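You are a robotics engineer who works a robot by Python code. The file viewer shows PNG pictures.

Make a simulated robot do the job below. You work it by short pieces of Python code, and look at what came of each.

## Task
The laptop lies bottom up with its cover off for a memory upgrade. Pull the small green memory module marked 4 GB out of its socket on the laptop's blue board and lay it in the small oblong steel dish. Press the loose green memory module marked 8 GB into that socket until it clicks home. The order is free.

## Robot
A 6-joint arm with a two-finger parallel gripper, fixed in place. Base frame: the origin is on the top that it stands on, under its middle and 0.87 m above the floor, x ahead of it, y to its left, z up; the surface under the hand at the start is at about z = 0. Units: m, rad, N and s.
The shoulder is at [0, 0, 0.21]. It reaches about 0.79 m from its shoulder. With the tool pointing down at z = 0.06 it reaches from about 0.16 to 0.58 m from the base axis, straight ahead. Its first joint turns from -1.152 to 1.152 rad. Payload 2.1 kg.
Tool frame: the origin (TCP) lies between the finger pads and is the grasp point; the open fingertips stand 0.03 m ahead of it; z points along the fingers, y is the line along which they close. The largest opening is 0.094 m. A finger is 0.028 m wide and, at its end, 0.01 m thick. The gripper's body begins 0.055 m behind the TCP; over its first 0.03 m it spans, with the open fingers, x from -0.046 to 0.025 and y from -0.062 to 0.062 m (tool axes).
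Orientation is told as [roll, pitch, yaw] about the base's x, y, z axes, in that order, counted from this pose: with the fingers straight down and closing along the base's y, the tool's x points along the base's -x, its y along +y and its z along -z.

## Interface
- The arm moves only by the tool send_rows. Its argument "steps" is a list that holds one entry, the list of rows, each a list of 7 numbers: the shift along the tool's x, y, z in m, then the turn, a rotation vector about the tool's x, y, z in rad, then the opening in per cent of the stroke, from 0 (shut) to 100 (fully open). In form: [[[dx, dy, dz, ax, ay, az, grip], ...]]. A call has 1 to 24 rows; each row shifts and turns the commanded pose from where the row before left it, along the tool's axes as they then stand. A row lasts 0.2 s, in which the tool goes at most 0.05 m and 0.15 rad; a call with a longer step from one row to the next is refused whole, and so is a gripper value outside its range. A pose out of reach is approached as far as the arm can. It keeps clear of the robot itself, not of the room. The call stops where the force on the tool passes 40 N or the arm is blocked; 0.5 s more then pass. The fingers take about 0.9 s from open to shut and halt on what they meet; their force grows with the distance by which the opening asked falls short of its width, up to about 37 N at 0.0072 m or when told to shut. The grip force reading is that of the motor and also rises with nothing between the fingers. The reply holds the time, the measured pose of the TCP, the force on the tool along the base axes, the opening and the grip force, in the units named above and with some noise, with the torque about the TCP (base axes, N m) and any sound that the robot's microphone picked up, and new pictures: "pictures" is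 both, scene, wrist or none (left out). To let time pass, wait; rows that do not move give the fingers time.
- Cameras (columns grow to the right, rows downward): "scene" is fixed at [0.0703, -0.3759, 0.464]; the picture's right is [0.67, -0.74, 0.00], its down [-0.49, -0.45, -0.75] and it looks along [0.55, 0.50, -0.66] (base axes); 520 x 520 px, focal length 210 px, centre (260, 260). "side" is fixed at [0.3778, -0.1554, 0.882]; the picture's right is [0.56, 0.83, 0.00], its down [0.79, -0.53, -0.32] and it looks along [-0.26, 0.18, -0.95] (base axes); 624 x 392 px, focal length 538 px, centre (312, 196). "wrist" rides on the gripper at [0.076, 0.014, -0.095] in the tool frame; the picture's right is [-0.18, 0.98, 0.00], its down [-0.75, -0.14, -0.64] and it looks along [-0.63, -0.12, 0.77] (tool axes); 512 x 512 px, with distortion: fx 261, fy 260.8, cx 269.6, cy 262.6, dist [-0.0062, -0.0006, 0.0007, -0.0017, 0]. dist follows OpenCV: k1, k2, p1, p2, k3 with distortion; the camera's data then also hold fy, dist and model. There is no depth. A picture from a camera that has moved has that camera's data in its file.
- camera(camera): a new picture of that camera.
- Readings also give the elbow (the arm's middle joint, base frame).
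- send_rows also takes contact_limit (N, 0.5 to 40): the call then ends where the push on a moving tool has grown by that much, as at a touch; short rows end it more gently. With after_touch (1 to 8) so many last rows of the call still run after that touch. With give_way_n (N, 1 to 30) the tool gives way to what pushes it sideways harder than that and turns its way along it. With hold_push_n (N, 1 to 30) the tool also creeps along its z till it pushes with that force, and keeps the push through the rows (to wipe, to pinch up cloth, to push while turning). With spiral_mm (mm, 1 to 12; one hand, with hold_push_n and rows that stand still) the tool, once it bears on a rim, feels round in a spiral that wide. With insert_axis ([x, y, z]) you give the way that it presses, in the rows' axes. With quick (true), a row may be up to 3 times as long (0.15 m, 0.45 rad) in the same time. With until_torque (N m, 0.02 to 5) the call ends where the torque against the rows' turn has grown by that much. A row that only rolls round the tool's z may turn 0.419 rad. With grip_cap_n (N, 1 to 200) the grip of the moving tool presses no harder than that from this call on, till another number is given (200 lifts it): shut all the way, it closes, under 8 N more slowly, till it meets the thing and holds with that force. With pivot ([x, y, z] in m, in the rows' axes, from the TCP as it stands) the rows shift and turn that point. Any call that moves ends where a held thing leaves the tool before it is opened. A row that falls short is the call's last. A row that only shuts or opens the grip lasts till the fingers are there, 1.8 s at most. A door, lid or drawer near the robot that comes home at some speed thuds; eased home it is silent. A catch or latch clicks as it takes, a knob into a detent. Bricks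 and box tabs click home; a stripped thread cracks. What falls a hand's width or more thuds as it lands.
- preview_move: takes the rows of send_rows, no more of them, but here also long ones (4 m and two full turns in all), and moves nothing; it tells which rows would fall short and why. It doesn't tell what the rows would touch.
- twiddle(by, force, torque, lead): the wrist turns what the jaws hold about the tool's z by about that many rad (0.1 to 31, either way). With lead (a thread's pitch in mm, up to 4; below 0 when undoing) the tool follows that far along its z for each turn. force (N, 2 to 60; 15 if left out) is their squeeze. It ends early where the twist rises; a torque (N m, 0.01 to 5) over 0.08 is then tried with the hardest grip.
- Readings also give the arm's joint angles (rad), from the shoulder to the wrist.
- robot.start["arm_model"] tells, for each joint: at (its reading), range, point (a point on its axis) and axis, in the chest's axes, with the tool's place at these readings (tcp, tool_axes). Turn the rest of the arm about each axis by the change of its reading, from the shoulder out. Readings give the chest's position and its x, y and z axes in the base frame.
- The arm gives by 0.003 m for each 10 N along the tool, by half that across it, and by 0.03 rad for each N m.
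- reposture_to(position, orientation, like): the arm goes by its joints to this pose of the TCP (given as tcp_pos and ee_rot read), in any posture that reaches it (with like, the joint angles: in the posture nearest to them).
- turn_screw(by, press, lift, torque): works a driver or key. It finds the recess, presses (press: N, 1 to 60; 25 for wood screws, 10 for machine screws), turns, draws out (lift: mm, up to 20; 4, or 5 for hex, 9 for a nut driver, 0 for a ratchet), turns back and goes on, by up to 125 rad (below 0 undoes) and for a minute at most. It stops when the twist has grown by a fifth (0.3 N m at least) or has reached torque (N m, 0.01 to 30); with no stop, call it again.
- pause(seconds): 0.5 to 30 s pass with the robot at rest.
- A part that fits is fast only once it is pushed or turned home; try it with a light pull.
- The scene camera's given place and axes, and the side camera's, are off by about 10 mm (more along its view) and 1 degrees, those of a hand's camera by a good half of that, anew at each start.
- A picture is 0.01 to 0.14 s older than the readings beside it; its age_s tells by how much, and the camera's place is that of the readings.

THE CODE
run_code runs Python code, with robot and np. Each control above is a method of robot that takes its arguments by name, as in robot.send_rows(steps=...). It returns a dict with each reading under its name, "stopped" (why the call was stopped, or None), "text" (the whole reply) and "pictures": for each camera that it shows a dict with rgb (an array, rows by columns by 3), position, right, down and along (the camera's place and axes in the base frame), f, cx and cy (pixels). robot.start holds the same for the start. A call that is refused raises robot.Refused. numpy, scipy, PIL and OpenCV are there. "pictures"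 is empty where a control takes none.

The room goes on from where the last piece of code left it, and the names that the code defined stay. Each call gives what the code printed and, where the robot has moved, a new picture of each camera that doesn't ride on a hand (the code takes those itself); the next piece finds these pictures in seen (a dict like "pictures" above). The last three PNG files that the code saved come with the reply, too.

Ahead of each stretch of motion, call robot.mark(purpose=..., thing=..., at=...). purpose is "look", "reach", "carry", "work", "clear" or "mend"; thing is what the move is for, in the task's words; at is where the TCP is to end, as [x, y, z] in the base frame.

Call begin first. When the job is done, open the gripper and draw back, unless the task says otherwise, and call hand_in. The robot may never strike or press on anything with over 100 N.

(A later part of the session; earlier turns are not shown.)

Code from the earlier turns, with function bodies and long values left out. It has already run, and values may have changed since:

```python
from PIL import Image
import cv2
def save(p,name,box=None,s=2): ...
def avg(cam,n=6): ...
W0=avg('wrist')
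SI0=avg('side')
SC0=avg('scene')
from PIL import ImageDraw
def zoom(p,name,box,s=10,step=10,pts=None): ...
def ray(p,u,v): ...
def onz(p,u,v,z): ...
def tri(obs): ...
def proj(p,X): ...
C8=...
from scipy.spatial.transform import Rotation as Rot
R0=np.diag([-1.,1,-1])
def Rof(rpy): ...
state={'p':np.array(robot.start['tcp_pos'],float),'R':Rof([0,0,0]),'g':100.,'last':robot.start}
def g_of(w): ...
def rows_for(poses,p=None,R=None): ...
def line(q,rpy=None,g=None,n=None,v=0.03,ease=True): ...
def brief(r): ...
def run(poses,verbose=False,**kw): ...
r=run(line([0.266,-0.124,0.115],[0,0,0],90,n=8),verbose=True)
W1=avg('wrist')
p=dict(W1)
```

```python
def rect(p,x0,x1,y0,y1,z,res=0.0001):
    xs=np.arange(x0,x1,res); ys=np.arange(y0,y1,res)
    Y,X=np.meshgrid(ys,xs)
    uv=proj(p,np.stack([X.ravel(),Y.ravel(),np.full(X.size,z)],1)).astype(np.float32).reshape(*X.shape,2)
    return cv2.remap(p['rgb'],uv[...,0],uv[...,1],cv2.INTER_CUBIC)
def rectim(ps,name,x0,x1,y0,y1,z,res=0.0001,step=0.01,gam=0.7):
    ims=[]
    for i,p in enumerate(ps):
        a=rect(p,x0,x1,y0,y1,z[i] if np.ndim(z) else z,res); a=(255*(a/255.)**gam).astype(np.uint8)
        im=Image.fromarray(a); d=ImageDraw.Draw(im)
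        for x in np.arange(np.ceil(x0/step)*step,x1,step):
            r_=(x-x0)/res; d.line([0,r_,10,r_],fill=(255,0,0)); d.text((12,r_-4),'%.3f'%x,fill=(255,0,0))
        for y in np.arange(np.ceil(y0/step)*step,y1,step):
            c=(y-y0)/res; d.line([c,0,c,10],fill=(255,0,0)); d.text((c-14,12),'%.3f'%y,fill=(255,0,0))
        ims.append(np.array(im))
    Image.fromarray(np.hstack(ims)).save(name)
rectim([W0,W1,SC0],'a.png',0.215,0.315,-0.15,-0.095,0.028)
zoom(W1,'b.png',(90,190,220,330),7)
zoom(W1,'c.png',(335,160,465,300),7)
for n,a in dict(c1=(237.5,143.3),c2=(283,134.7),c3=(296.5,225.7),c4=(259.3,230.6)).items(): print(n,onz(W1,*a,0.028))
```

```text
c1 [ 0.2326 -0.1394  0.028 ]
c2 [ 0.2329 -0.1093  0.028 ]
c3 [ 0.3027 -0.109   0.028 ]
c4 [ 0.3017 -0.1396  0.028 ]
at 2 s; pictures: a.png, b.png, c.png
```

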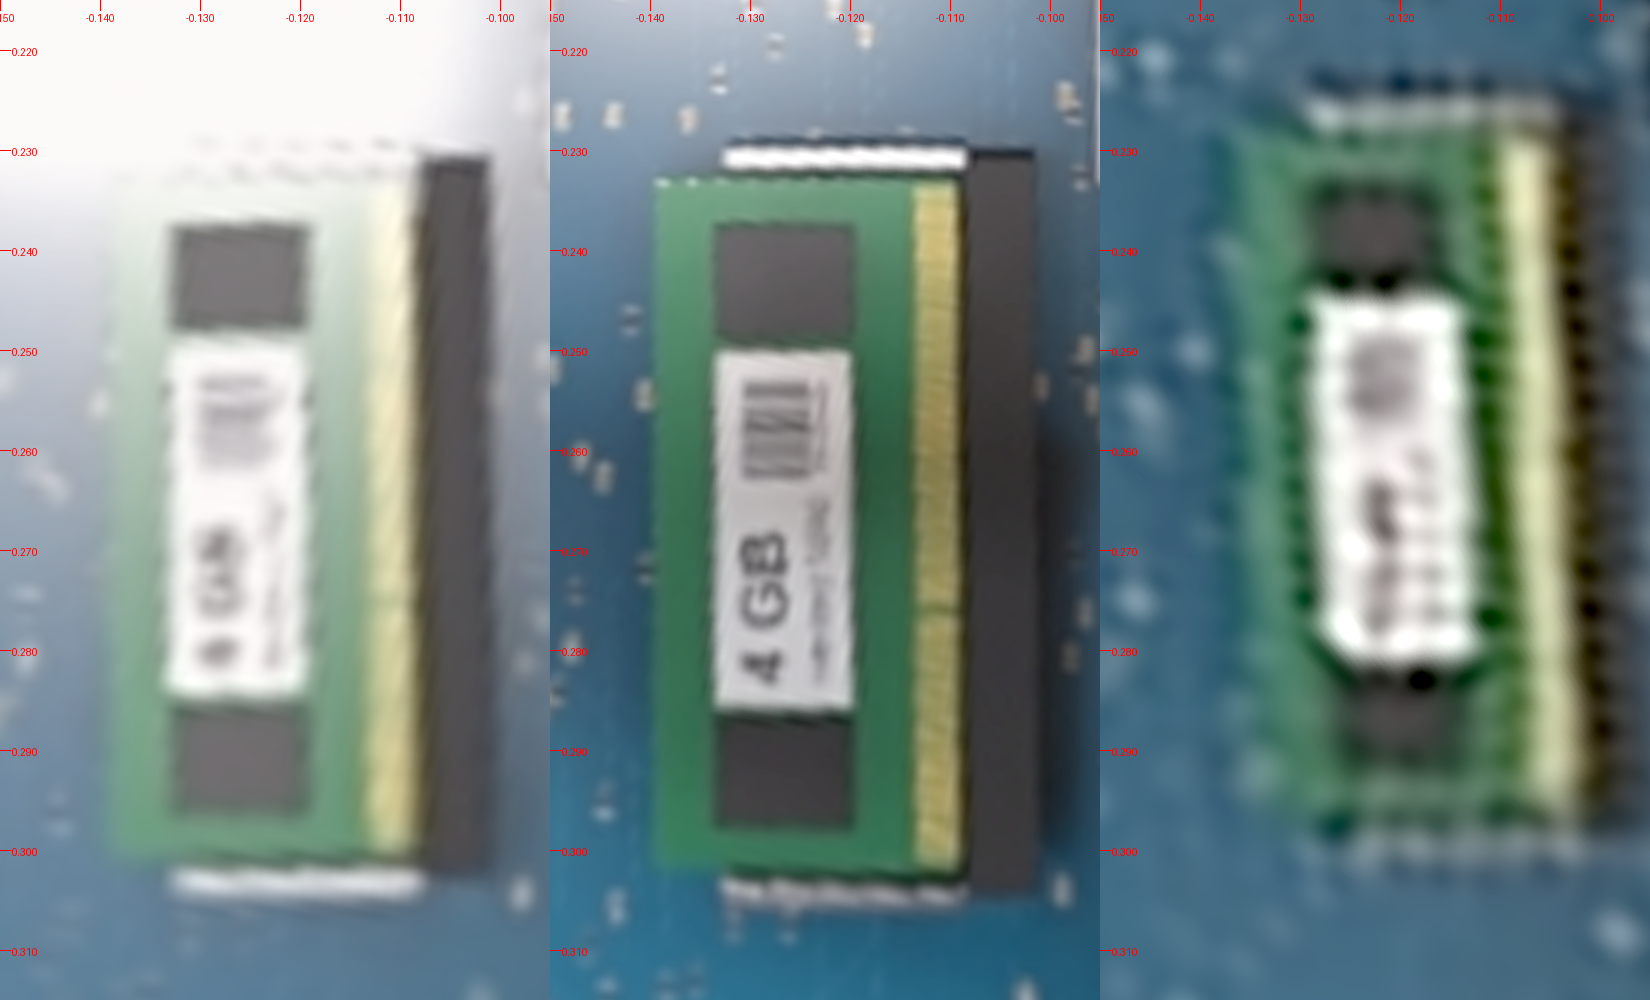

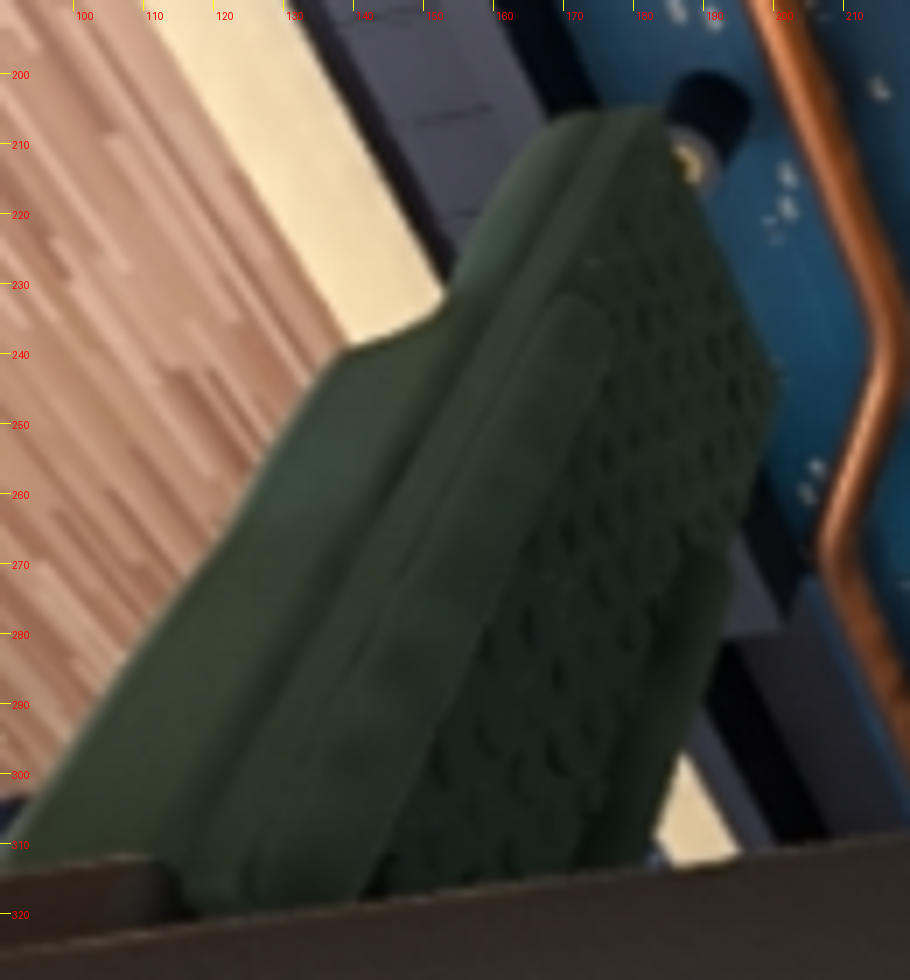

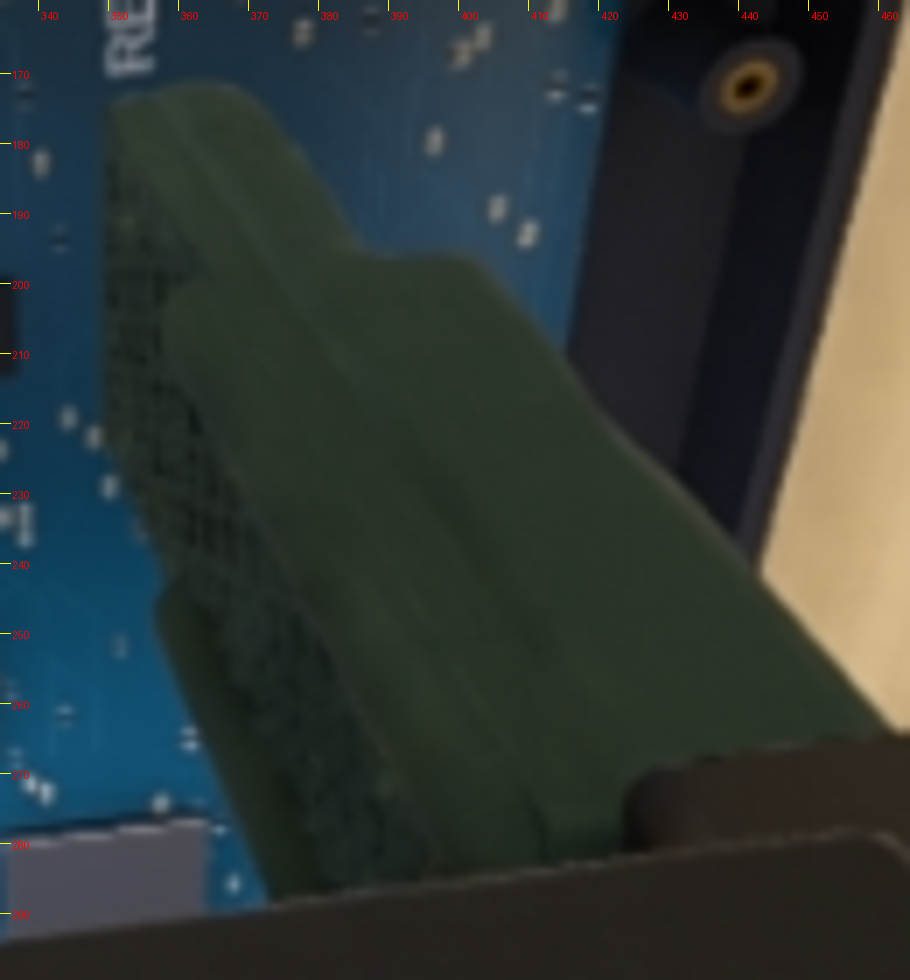

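```python
def toolpose(r): return np.array(r['tcp_pos'],float),Rof(r['ee_rot'])
rs=[robot.camera(camera='wrist') for i in range(3)]
print(rs[0].keys()); 
for r_ in rs: print(r_['pictures']['wrist']['position'],r_['pictures']['wrist']['along'])
for W in (W0,W1):
    p,R=toolpose(W['r'])
    print('cam in tool',R.T@(W['position']-p),R.T@W['right'],R.T@W['down'],R.T@W['along'])
p,R=toolpose(W1['r'])
for a in [(183.5,205),(201,245),(349.7,173.5),(349.5,223)]:
    X=onz(W1,*a,p[2]-0.03); print(X,R.T@(X-p))
# board features
def match(A,B,z,box,res=0.0004,win=24):
    a=cv2.cvtColor(rect(A,*box,z,res),cv2.COLOR_RGB2GRAY).astype(np.float32)
    b=cv2.cvtColor(rect(B,*box,z,res),cv2.COLOR_RGB2GRAY).astype(np.float32)
    return a,b
rectim([W0,W1],'a.png',0.16,0.40,-0.2,-0.02,0.024,res=0.00025,step=0.02)
rectim([SC0,SI0],'b.png',0.21,0.32,-0.15,-0.08,0.028)
```

```text
dict_keys(['stopped', 'text', 'taken', 'pictures'])
[ 0.1872 -0.1103  0.2092] [ 0.6332 -0.1154 -0.7653]
[ 0.1872 -0.1103  0.2092] [ 0.6332 -0.1154 -0.7653]
[ 0.1872 -0.1103  0.2092] [ 0.6332 -0.1154 -0.7653]
cam in tool [ 0.0774  0.0156 -0.0932] [-0.1836  0.983   0.0013] [-0.7521 -0.1396 -0.6442] [-0.6331 -0.1193  0.7649]
cam in tool [ 0.0784  0.0155 -0.0955] [-0.184   0.983  -0.0009] [-0.7524 -0.1414 -0.6434] [-0.6324 -0.1177  0.7656]
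[ 0.2433 -0.1666  0.0837] [ 0.0224 -0.0412  0.0299]
[ 0.27   -0.1667  0.0837] [-0.0042 -0.0413  0.0299]
[ 0.2423 -0.0801  0.0837] [0.0234 0.0453 0.0301]
[ 0.2709 -0.08    0.0837] [-0.0052  0.0454  0.0301]
at 2 s; pictures: a.png, b.png
```

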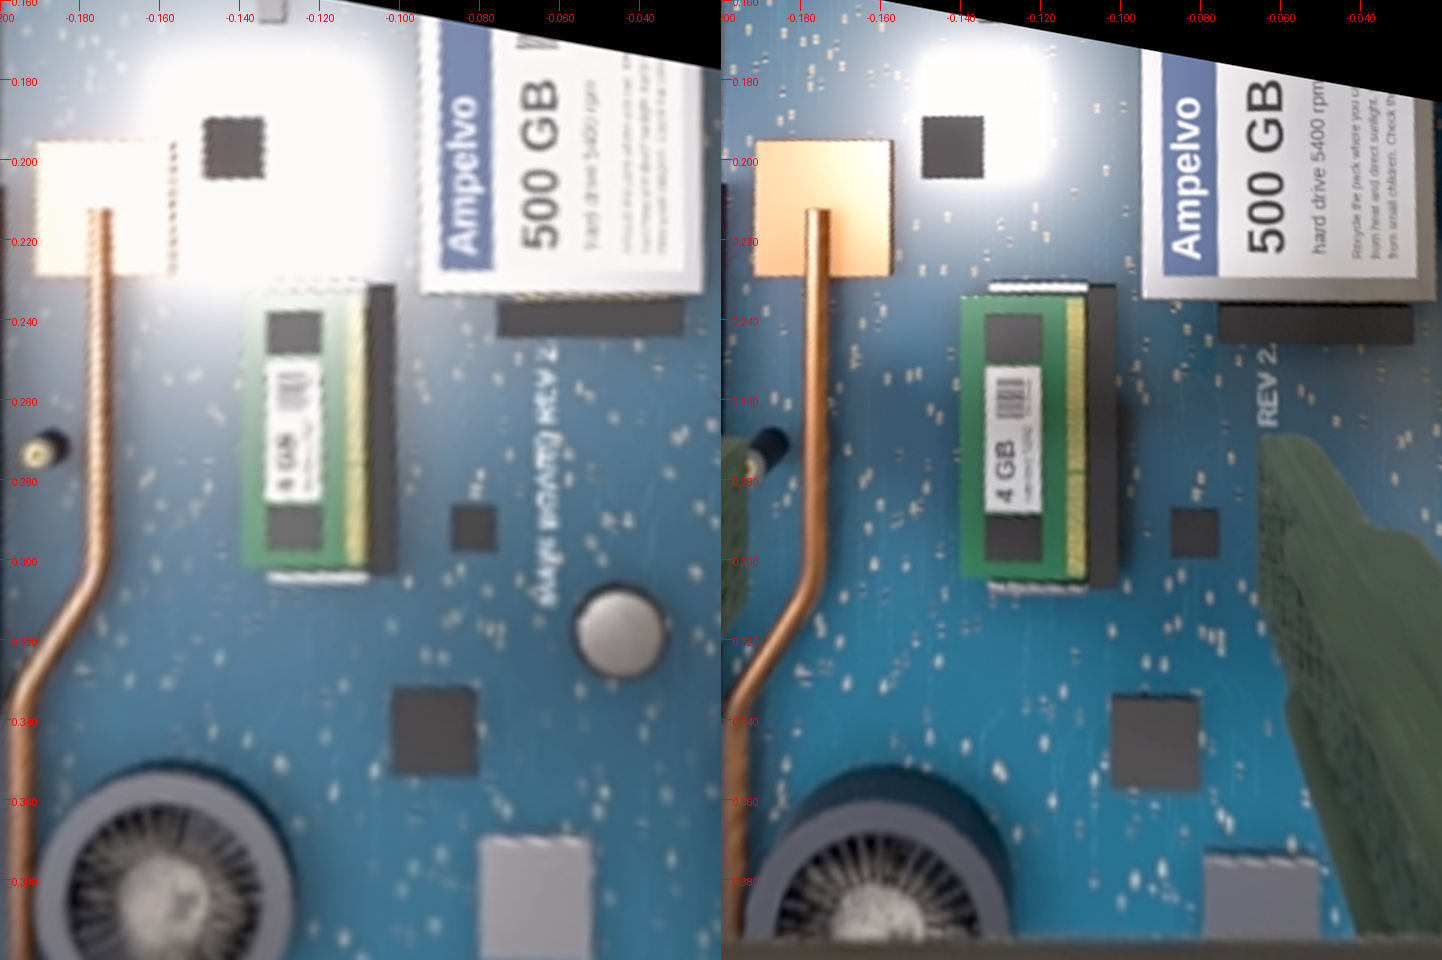

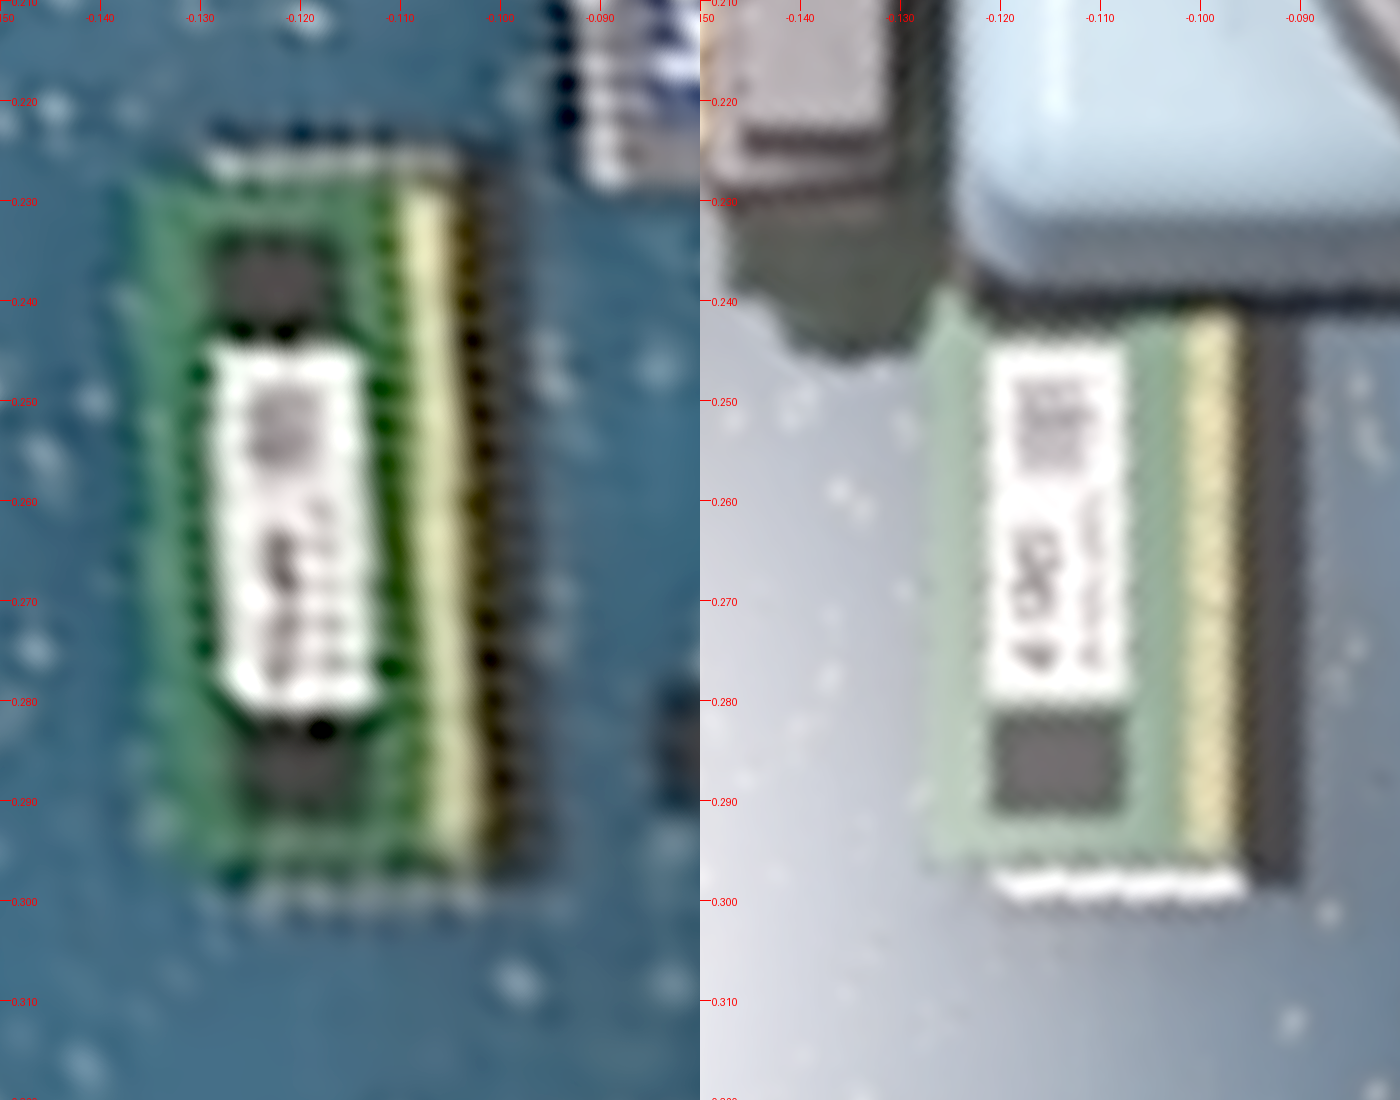

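```python
from scipy.optimize import least_squares
from scipy import ndimage as ndi
def gray(a): return cv2.cvtColor(a,cv2.COLOR_RGB2GRAY).astype(np.float32)
def matches(A,B,z,centers,half=0.008,sr=0.005,res=0.0002,sig=(0.0005,0.0009),thr=0.7,off=(0,0)):
    out=[]
    for (x,y) in centers:
        uv=proj(B,[x,y,z])[0]
        if not(8<uv[0]<504 and 8<uv[1]<504): continue
        n=int(round(half/res)); m=int(round(sr/res))
        b=gray(rect(B,x-n*res,x+(n+.5)*res,y-n*res,y+(n+.5)*res,z,res))
        xa,ya=x+off[0],y+off[1]
        a=gray(rect(A,xa-(n+m)*res,xa+(n+m+.5)*res,ya-(n+m)*res,ya+(n+m+.5)*res,z,res))
        f=lambda im,s: ndi.gaussian_filter(im,s/res)-ndi.gaussian_filter(im,0.0025/res)
        c=cv2.matchTemplate(f(a,sig[0]),f(b,sig[1]),cv2.TM_CCOEFF_NORMED)
        i,j=np.unravel_index(c.argmax(),c.shape)
        if c[i,j]<thr or i in(0,c.shape[0]-1) or j in(0,c.shape[1]-1): continue
        di=.5*(c[i-1,j]-c[i+1,j])/(c[i-1,j]-2*c[i,j]+c[i+1,j]); dj=.5*(c[i,j-1]-c[i,j+1])/(c[i,j-1]-2*c[i,j]+c[i,j+1])
        out.append((proj(A,[xa+(i+di-m)*res,ya+(j+dj-m)*res,z])[0],uv,c[i,j],(x,y)))
    return out
cs=[(0.25,-0.15),(0.255,-0.16),(0.27,-0.155),(0.29,-0.16),(0.305,-0.155),(0.315,-0.145),(0.325,-0.16),(0.33,-0.14),(0.335,-0.125),(0.35,-0.12),(0.32,-0.11),(0.315,-0.095),(0.32,-0.085),(0.31,-0.075),(0.275,-0.085),(0.26,-0.085),(0.25,-0.088),(0.365,-0.11),(0.37,-0.095),(0.345,-0.07),(0.25,-0.19),(0.29,-0.19),(0.335,-0.17),(0.385,-0.11),(0.34,-0.145)]
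M01=matches(W0,W1,0.026,cs)
print(len(M01))
def withrot(p,rv,dp=(0,0,0)):
    q=dict(p); Q=Rot.from_rotvec(rv).as_matrix()
    for k in('right','down','along'): q[k]=Q@p[k]
    q['position']=p['position']+np.array(dp); return q
def f(v):
    A=withrot(W0,[v[0],v[1],0]);B=withrot(W1,[v[0],v[1],0])
    return np.concatenate([(onz(A,*a,v[2])-onz(B,*b,v[2]))[:2] for a,b,_,_ in M01])*1000
s=least_squares(f,[0,0,0.026],loss='soft_l1',f_scale=0.2); print(s.x,np.std(s.fun)); print(s.fun.reshape(-1,2).T.round(2))
Mm=matches(W0,W1,0.03,[(0.25,-0.125),(0.27,-0.125),(0.285,-0.125)],half=0.009)
A=withrot(W0,[s.x[0],s.x[1],0]);B=withrot(W1,[s.x[0],s.x[1],0])
for a,b,c,_ in Mm: print(tri([(A,*a),(B,*b)]),c)
```

```text
21
[-0.0027  0.0045  0.0281] 0.38837288208111514
[[ 0.38  0.4   0.27  0.6   0.64  0.12  0.43  0.48 -0.13 -0.44 -0.12 -0.25
  -0.53 -0.61 -0.46  0.01 -0.25 -0.23 -1.41  0.49 -0.04]
 [-0.22 -0.34 -0.2  -0.39 -0.13 -0.18 -0.05 -0.27  0.06  0.26 -0.27  0.03
   0.14 -0.05  0.23  0.31  0.34  0.56  0.07 -0.13  0.22]]
(array([ 0.2469, -0.1249,  0.0364]), [np.float64(1.319635670262745e-05), np.float64(1.3196356702661305e-05)]) 0.8590399
(array([ 0.2668, -0.1251,  0.0349]), [np.float64(2.8385913508067873e-05), np.float64(2.8385913508051908e-05)]) 0.9037328
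(array([ 0.2818, -0.1252,  0.034 ]), [np.float64(8.866684060441144e-05), np.float64(8.866684060443748e-05)]) 0.9512099
at 2 s; pictures: none, as the robot has not moved
```

```python
robot.mark(purpose='reach',thing='memory module marked 4 GB',at=[0.276,-0.125,0.072])
r=run(line([0.276,-0.125,0.072],None,g_of(0.040),n=4)+[(np.array([0.276,-0.125,0.072]),state['R'],g_of(0.040))])
W2=avg('wrist'); W2['r']=r
print({k:v for k,v in W2.items() if k in('position','right','down','along')})
save(W2,'w.png')
p=dict(W2); p['rgb']=(255*(W2['rgb']/255.)**0.6).astype(np.uint8)
zoom(p,'a.png',(200,120,340,270),7)
```

```text
{'t': 3.3, 'tcp_pos': [0.2755, -0.1229, 0.072], 'ee_rot': [0.003, -0.001, 0.0], 'force': [-0.9, -0.8, -0.7], 'wrist_torque': [0.01, 0.01, 0.02], 'grip_width': 0.0404, 'grasp_force': 0.0, 'stopped': None}
{'position': array([ 0.1977, -0.1093,  0.1658]), 'right': array([0.1841, 0.9829, 0.0017]), 'down': array([ 0.7528, -0.1421,  0.6427]), 'along': array([ 0.632 , -0.117 , -0.7661])}
at 3 s; pictures: scene, side, w.png, a.png
```

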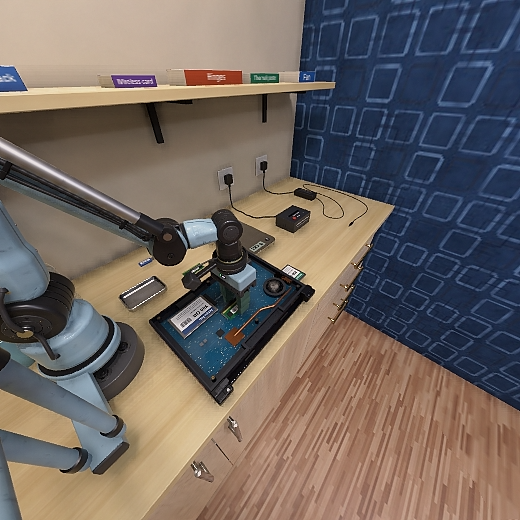

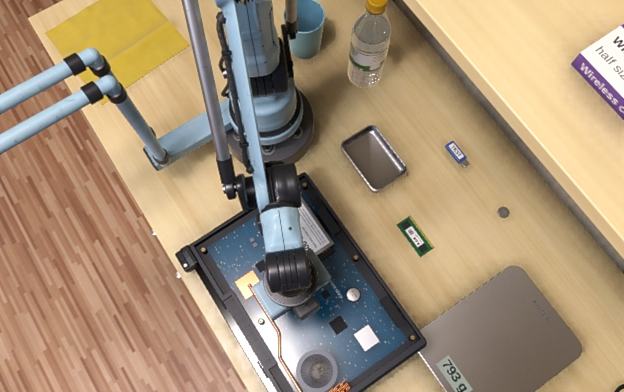

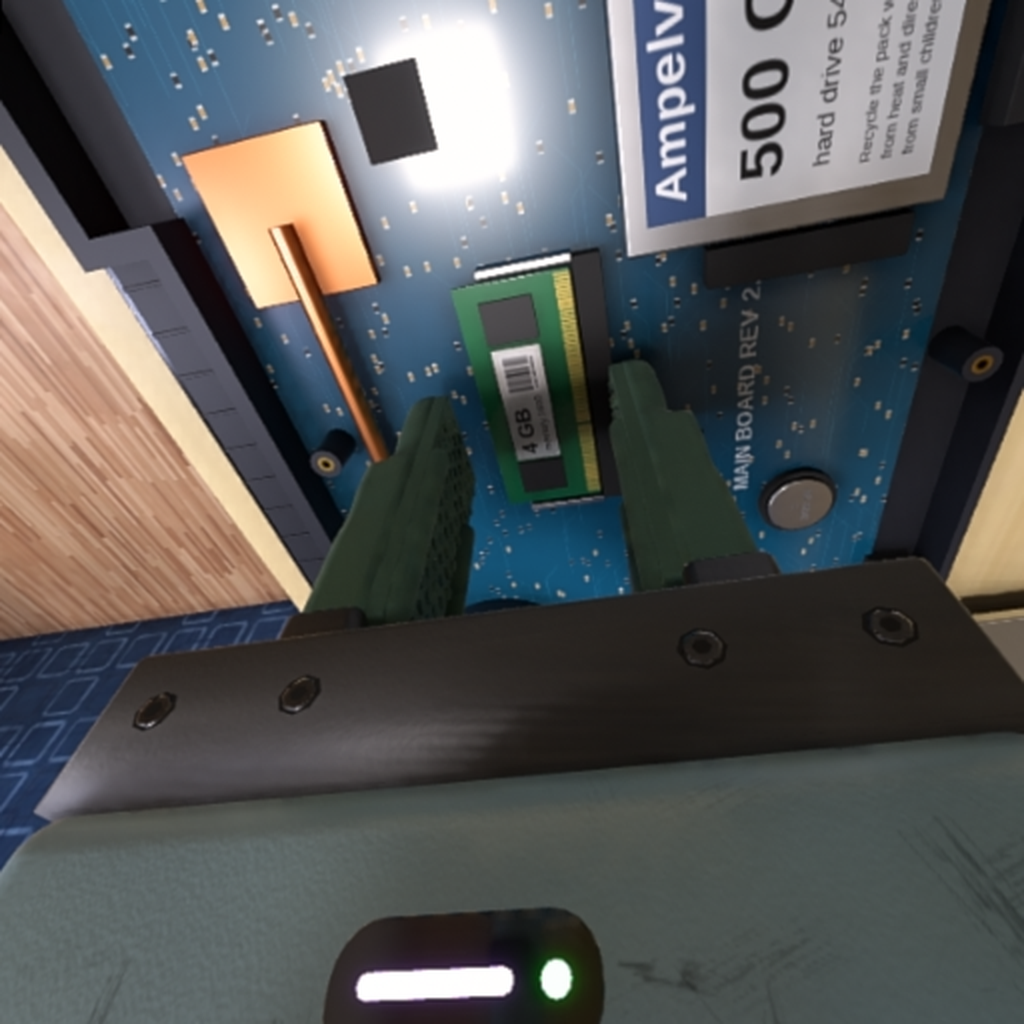

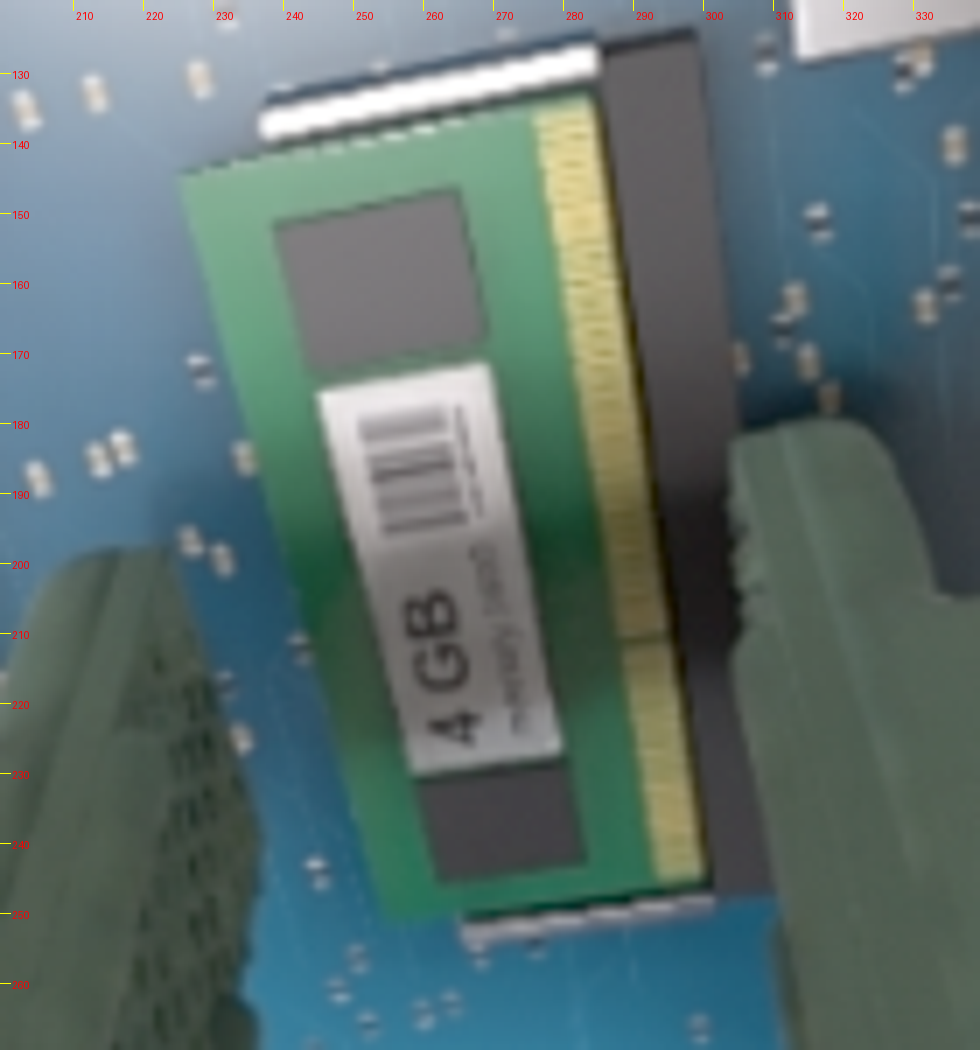

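```python
rectim([W1,W2],'a.png',0.22,0.312,-0.147,-0.094,0.032,res=0.00008)
cs=[(x,y) for x in np.arange(0.18,0.35,0.012) for y in np.arange(-0.22,-0.02,0.012)]
def okb(x,y):
    if 0.22<x<0.314 and -0.148<y<-0.093: return False
    if x<0.255 and y>-0.103: return False
    if 0.185<x<0.238 and -0.2<y<-0.148: return False
    if x<0.215 and -0.16<y<-0.11: return False
    if -0.187<y<-0.163 and x>0.2: return False
    if y<-0.2 or (y<-0.18 and x>0.23) or y>-0.03: return False
    return True
cs=[c for c in cs if okb(*c)]
M12=matches(W1,W2,0.028,cs,half=0.007,sig=(0.0003,0.0004),thr=0.85)
print(len(M12))
# free pose for W2 given W1 and plane z
def f(v):
    B=withrot(W2,v[:3],v[3:6])
    return np.concatenate([proj(B,onz(W1,*a,0.028))[0]-b for a,b,_,_ in M12])
s=least_squares(f,np.zeros(6),loss='soft_l1',f_scale=0.2,x_scale=0.001); print(s.x,np.std(s.fun))
B=withrot(W2,s.x[:3],s.x[3:])
Mm=matches(W1,W2,0.032,[(0.25,-0.125),(0.26,-0.125),(0.27,-0.125),(0.28,-0.125),(0.29,-0.125)],half=0.008,sig=(0.0003,0.0004))
for a,b,c,_ in Mm: print(tri([(W1,*a),(B,*b)]),c)
for a in [(223,197),(237,238),(304,182)]:
    print(onz(W2,*a,W2['position'][2]-0.1232))
for n,a in dict(c1=(225,144.5),c2=(284.2,133),c3=(300.3,245.3),c4=(254.3,251.5)).items(): print(n,onz(W2,*a,0.032))
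```

```text
15
[-0.0067  0.007  -0.0018  0.0017  0.      0.0025] 0.11749053578876802
(array([ 0.2514, -0.1262,  0.0324]), [np.float64(5.9398764453339466e-05), np.float64(5.939876445339106e-05)]) 0.96014893
(array([ 0.2603, -0.1259,  0.0352]), [np.float64(8.434522581133742e-05), np.float64(8.434522581133856e-05)]) 0.8667949
(array([ 0.2704, -0.126 ,  0.0347]), [np.float64(5.304464950705643e-05), np.float64(5.304464950713472e-05)]) 0.91548824
(array([ 0.2808, -0.126 ,  0.0339]), [np.float64(2.2358167776702367e-05), np.float64(2.235816777674093e-05)]) 0.92836916
[ 0.2521 -0.1434  0.0426]
[ 0.2779 -0.143   0.0426]
[ 0.2517 -0.102   0.0426]
c1 [ 0.2305 -0.1372  0.032 ]
c2 [ 0.2306 -0.1081  0.032 ]
c3 [ 0.2976 -0.108   0.032 ]
c4 [ 0.297  -0.1377  0.032 ]
at 3 s; pictures: a.png
```

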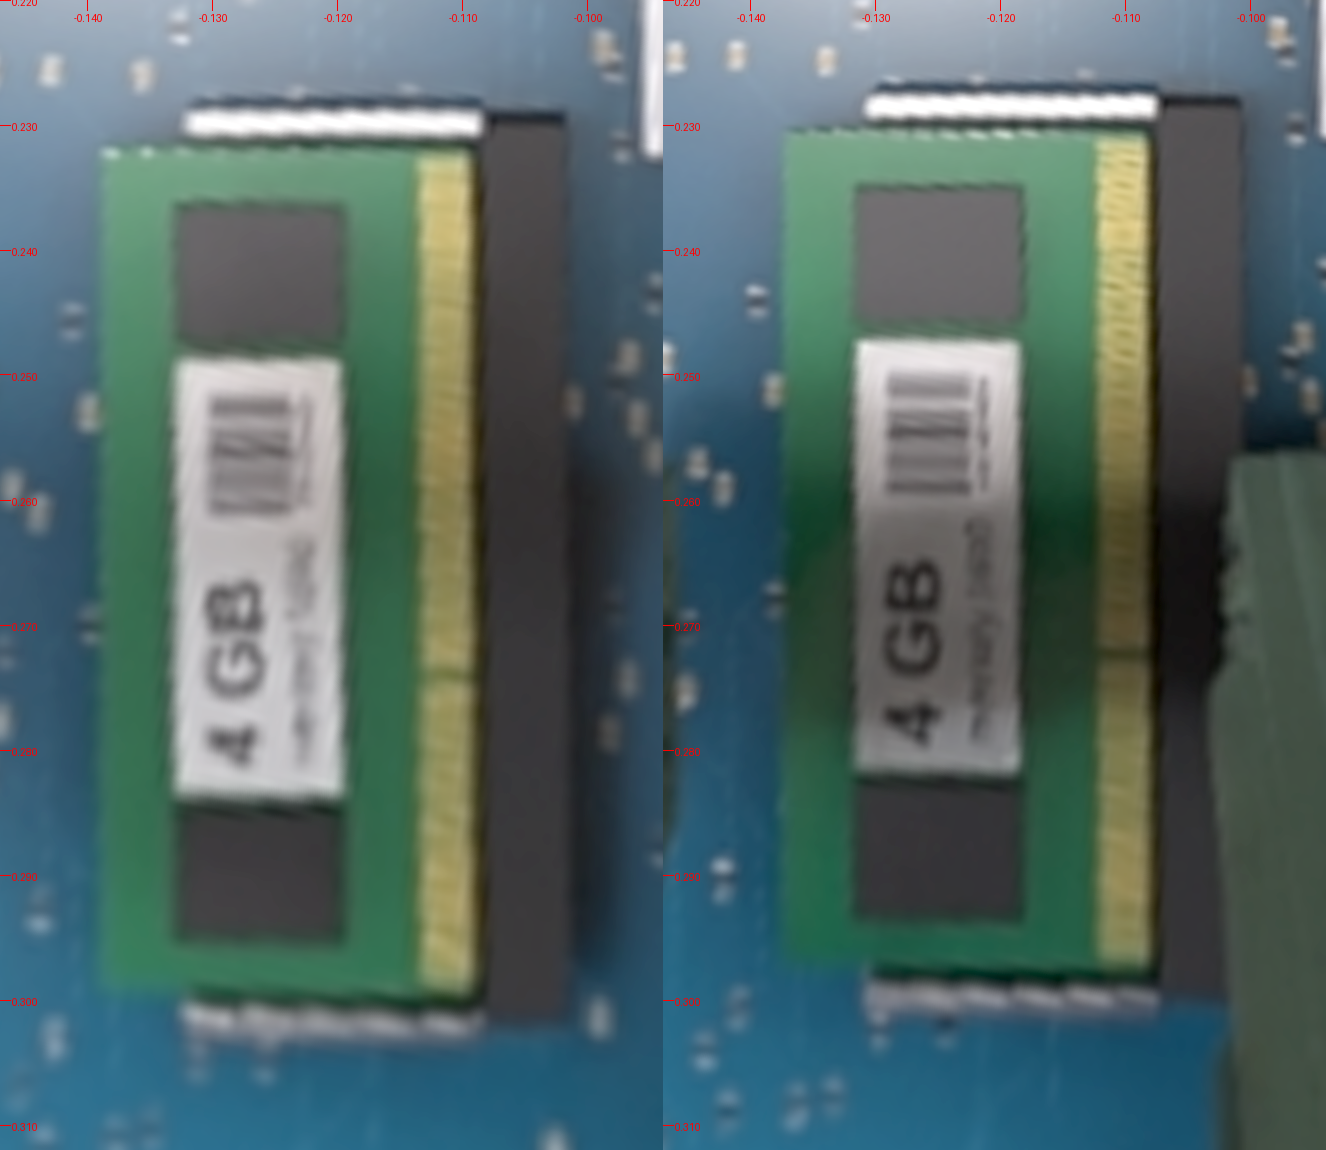

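```python
rectim([W0,SC0,SI0],'a.png',0.235,0.335,0.075,0.135,0.003,res=0.00012)
p=dict(W2); p['rgb']=(255*(W2['rgb']/255.)**0.8).astype(np.uint8)
zoom(p,'b.png',(218,118,308,160),14)
SC2=avg('scene'); zoom(SC2,'c.png',(205,275,270,335),16)
```

```text
at 3 s; pictures: a.png, b.png, c.png
```

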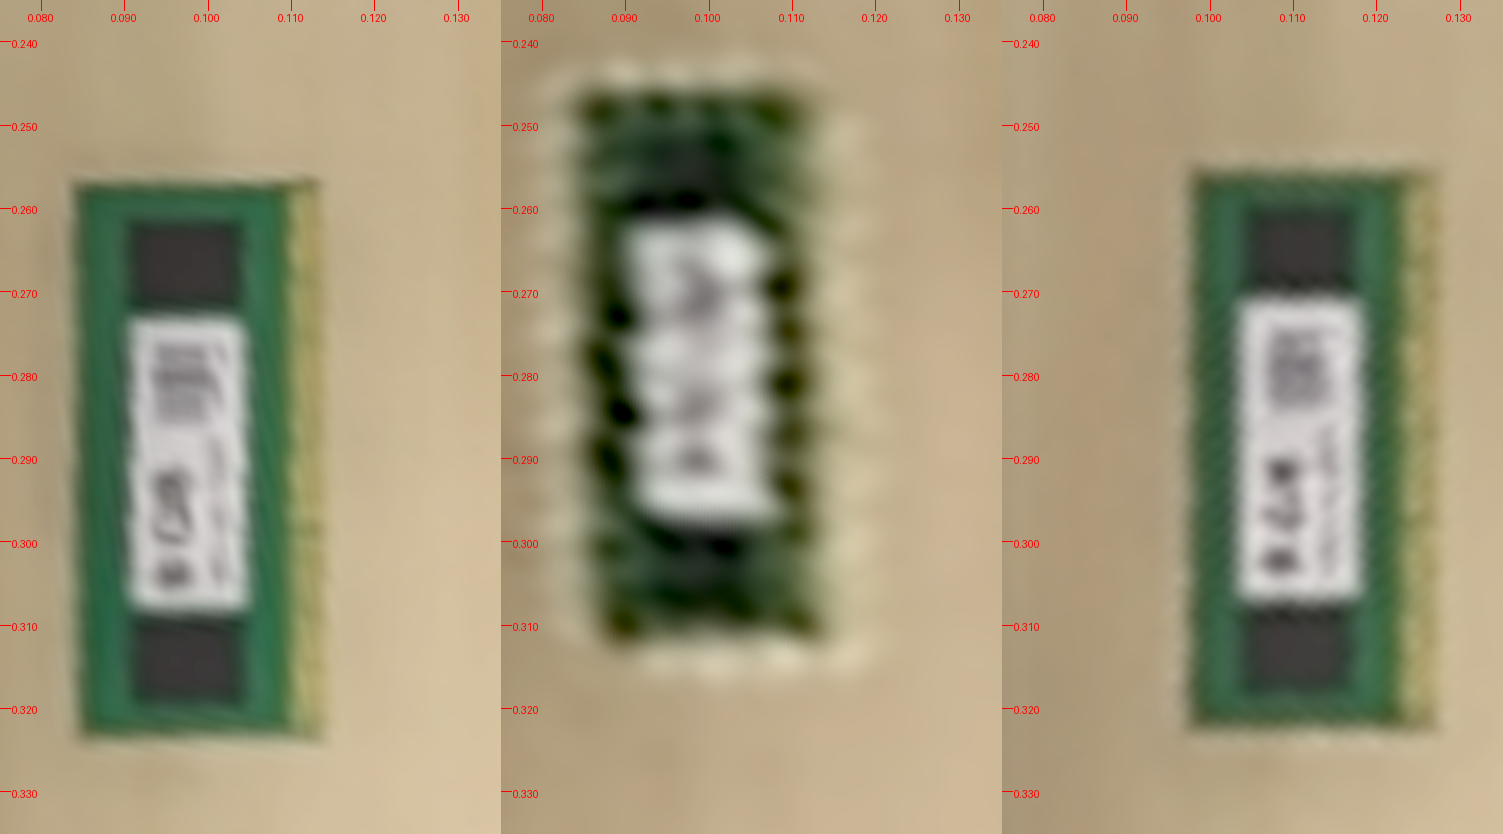

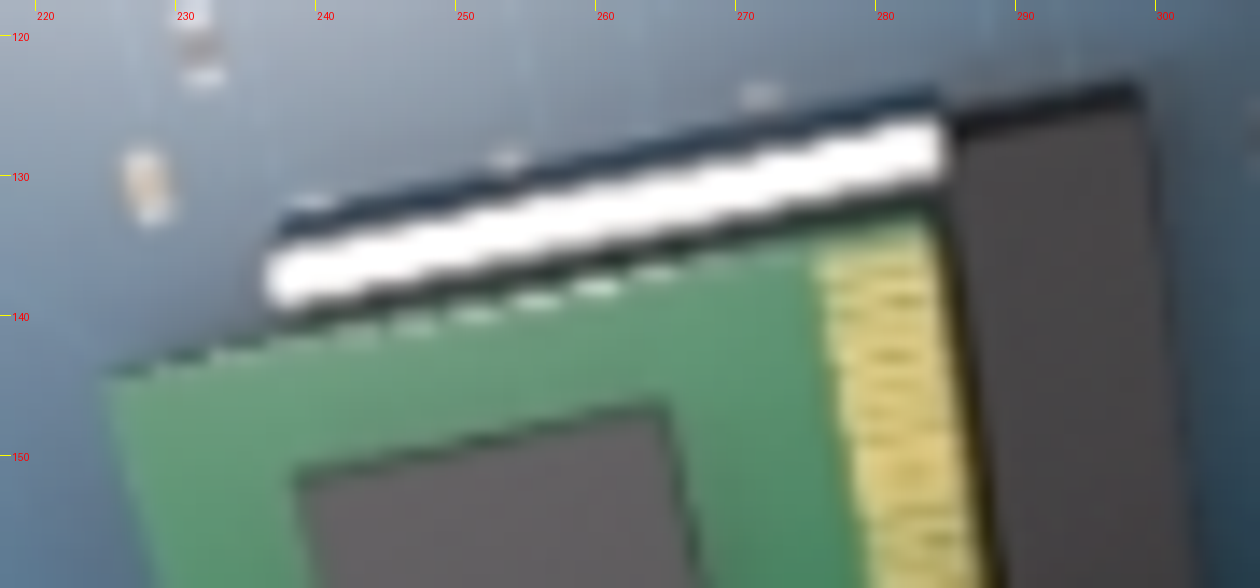

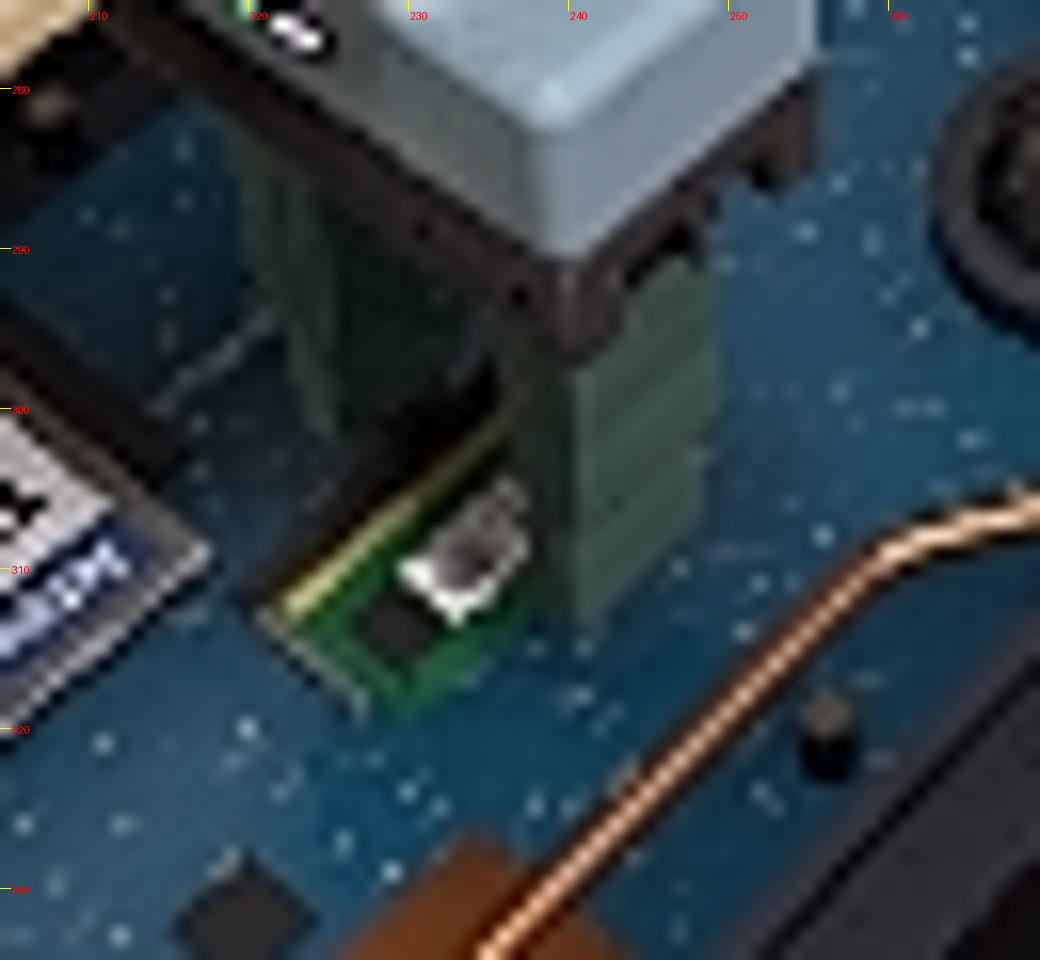

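```python
robot.mark(purpose='reach',thing='memory module marked 4 GB',at=[0.2755,-0.125,0.056])
zs=[0.069,0.066,0.064,0.0625,0.061,0.060,0.059,0.058,0.057,0.056,0.055,0.054,0.053,0.052]
poses=[(np.array([0.2755,-0.125,z]),state['R'],g_of(0.0365)) for z in zs]
r=run(poses,verbose=True,contact_limit=3.5)
W3=avg('wrist'); W3['r']=r
print({k:v for k,v in W3.items() if k in('position','right','down','along')})
p=dict(W3); p['rgb']=(255*(W3['rgb']/255.)**0.6).astype(np.uint8)
zoom(p,'a.png',(200,120,340,270),7)
```

```text
t: 4.9
tcp_pos: [0.2756, -0.1248, 0.0628]
ee_rot: [0.003, -0.001, 0.0]
force: [0.5, -0.6, -0.1]
wrist_torque: [-0.03, -0.01, -0.02]
grip_width: 0.0361
grasp_force: 0.0
joint angles: [0.428, 0.19, 0.0, 2.475, 0.003, 1.571, -0.428]
elbow: [0.0428, -0.0196, 0.4546]
joints allow a turn about the tool's z of: [3.316, -2.443]
chest position: [-0.0003, 0.0012, 0.2105]
chest axes: [[1.0, 0.0, 0.0], [0.0, 1.0, 0.0], [0.0, 0.0, 1.0]]
stopped in row 6: the force on the tool changed by as much as was asked; the commanded pose now lies on the row's line, as far along as the tool got
{'position': array([ 0.1972, -0.1101,  0.1592]), 'right': array([0.1832, 0.9831, 0.0029]), 'down': array([ 0.7533, -0.1423,  0.6421]), 'along': array([ 0.6317, -0.1155, -0.7666])}
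at 5 s; pictures: scene, side, a.png
```

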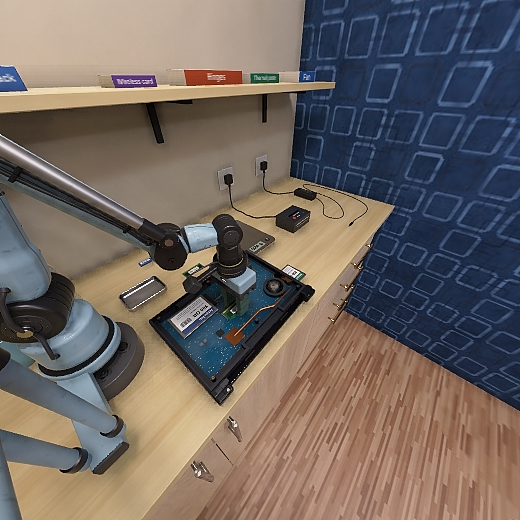

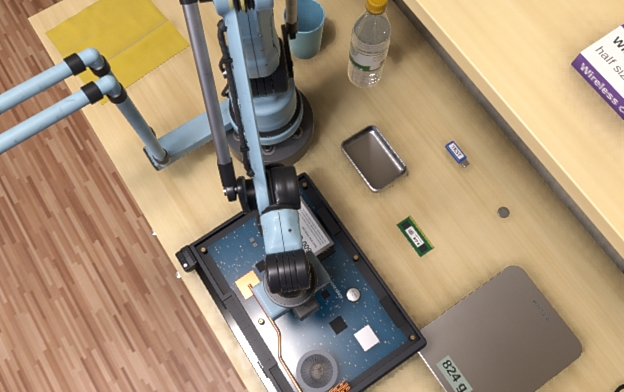

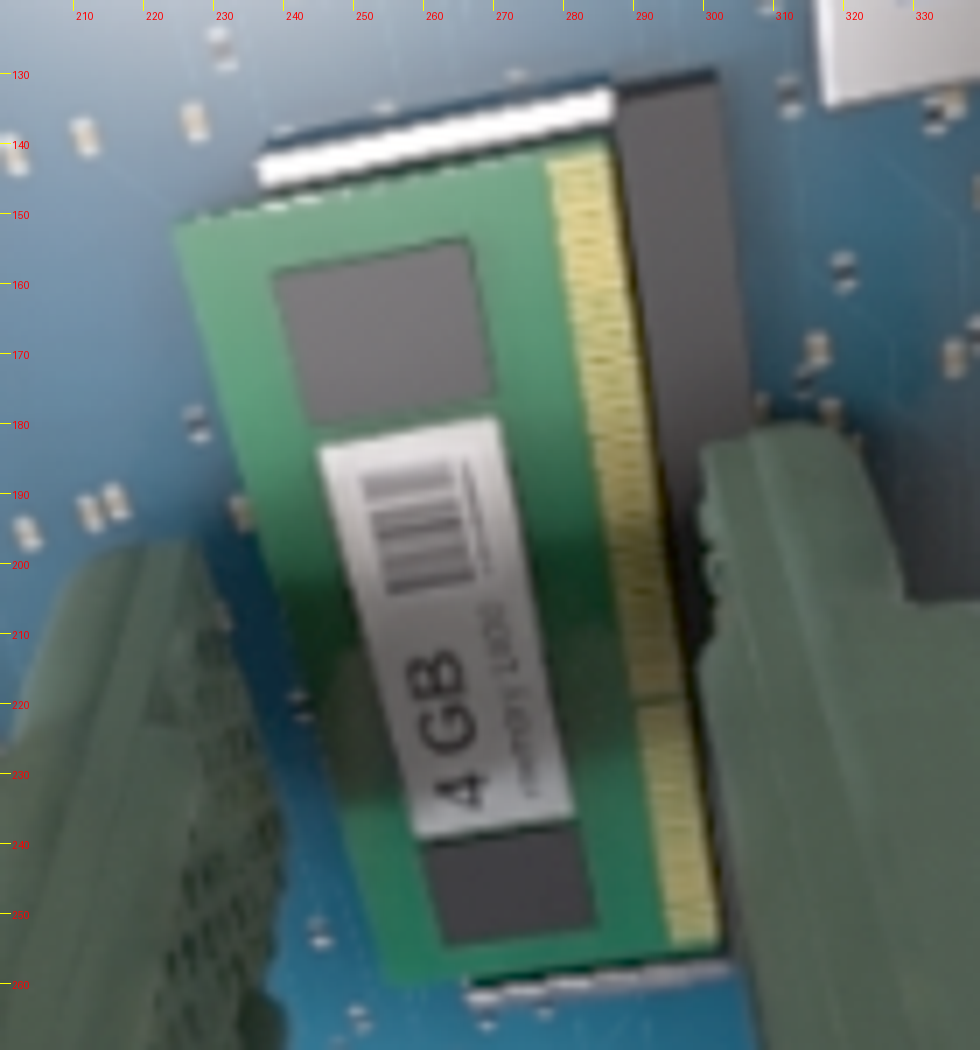

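```python
state['p']=np.array([0.2755,-0.125,0.063])
SI3=avg('side'); SC3=avg('scene')
def gam(p,g=0.6):
    q=dict(p); q['rgb']=(255*(p['rgb']/255.)**g).astype(np.uint8); return q
zoom(gam(SI3),'a.png',(165,160,445,392),5,20)
zoom(gam(SC0),'b.png',(135,220,325,415),6,20)
zoom(gam(W0),'c.png',(100,0,400,290),4,20)
```

```text
at 5 s; pictures: a.png, b.png, c.png
```

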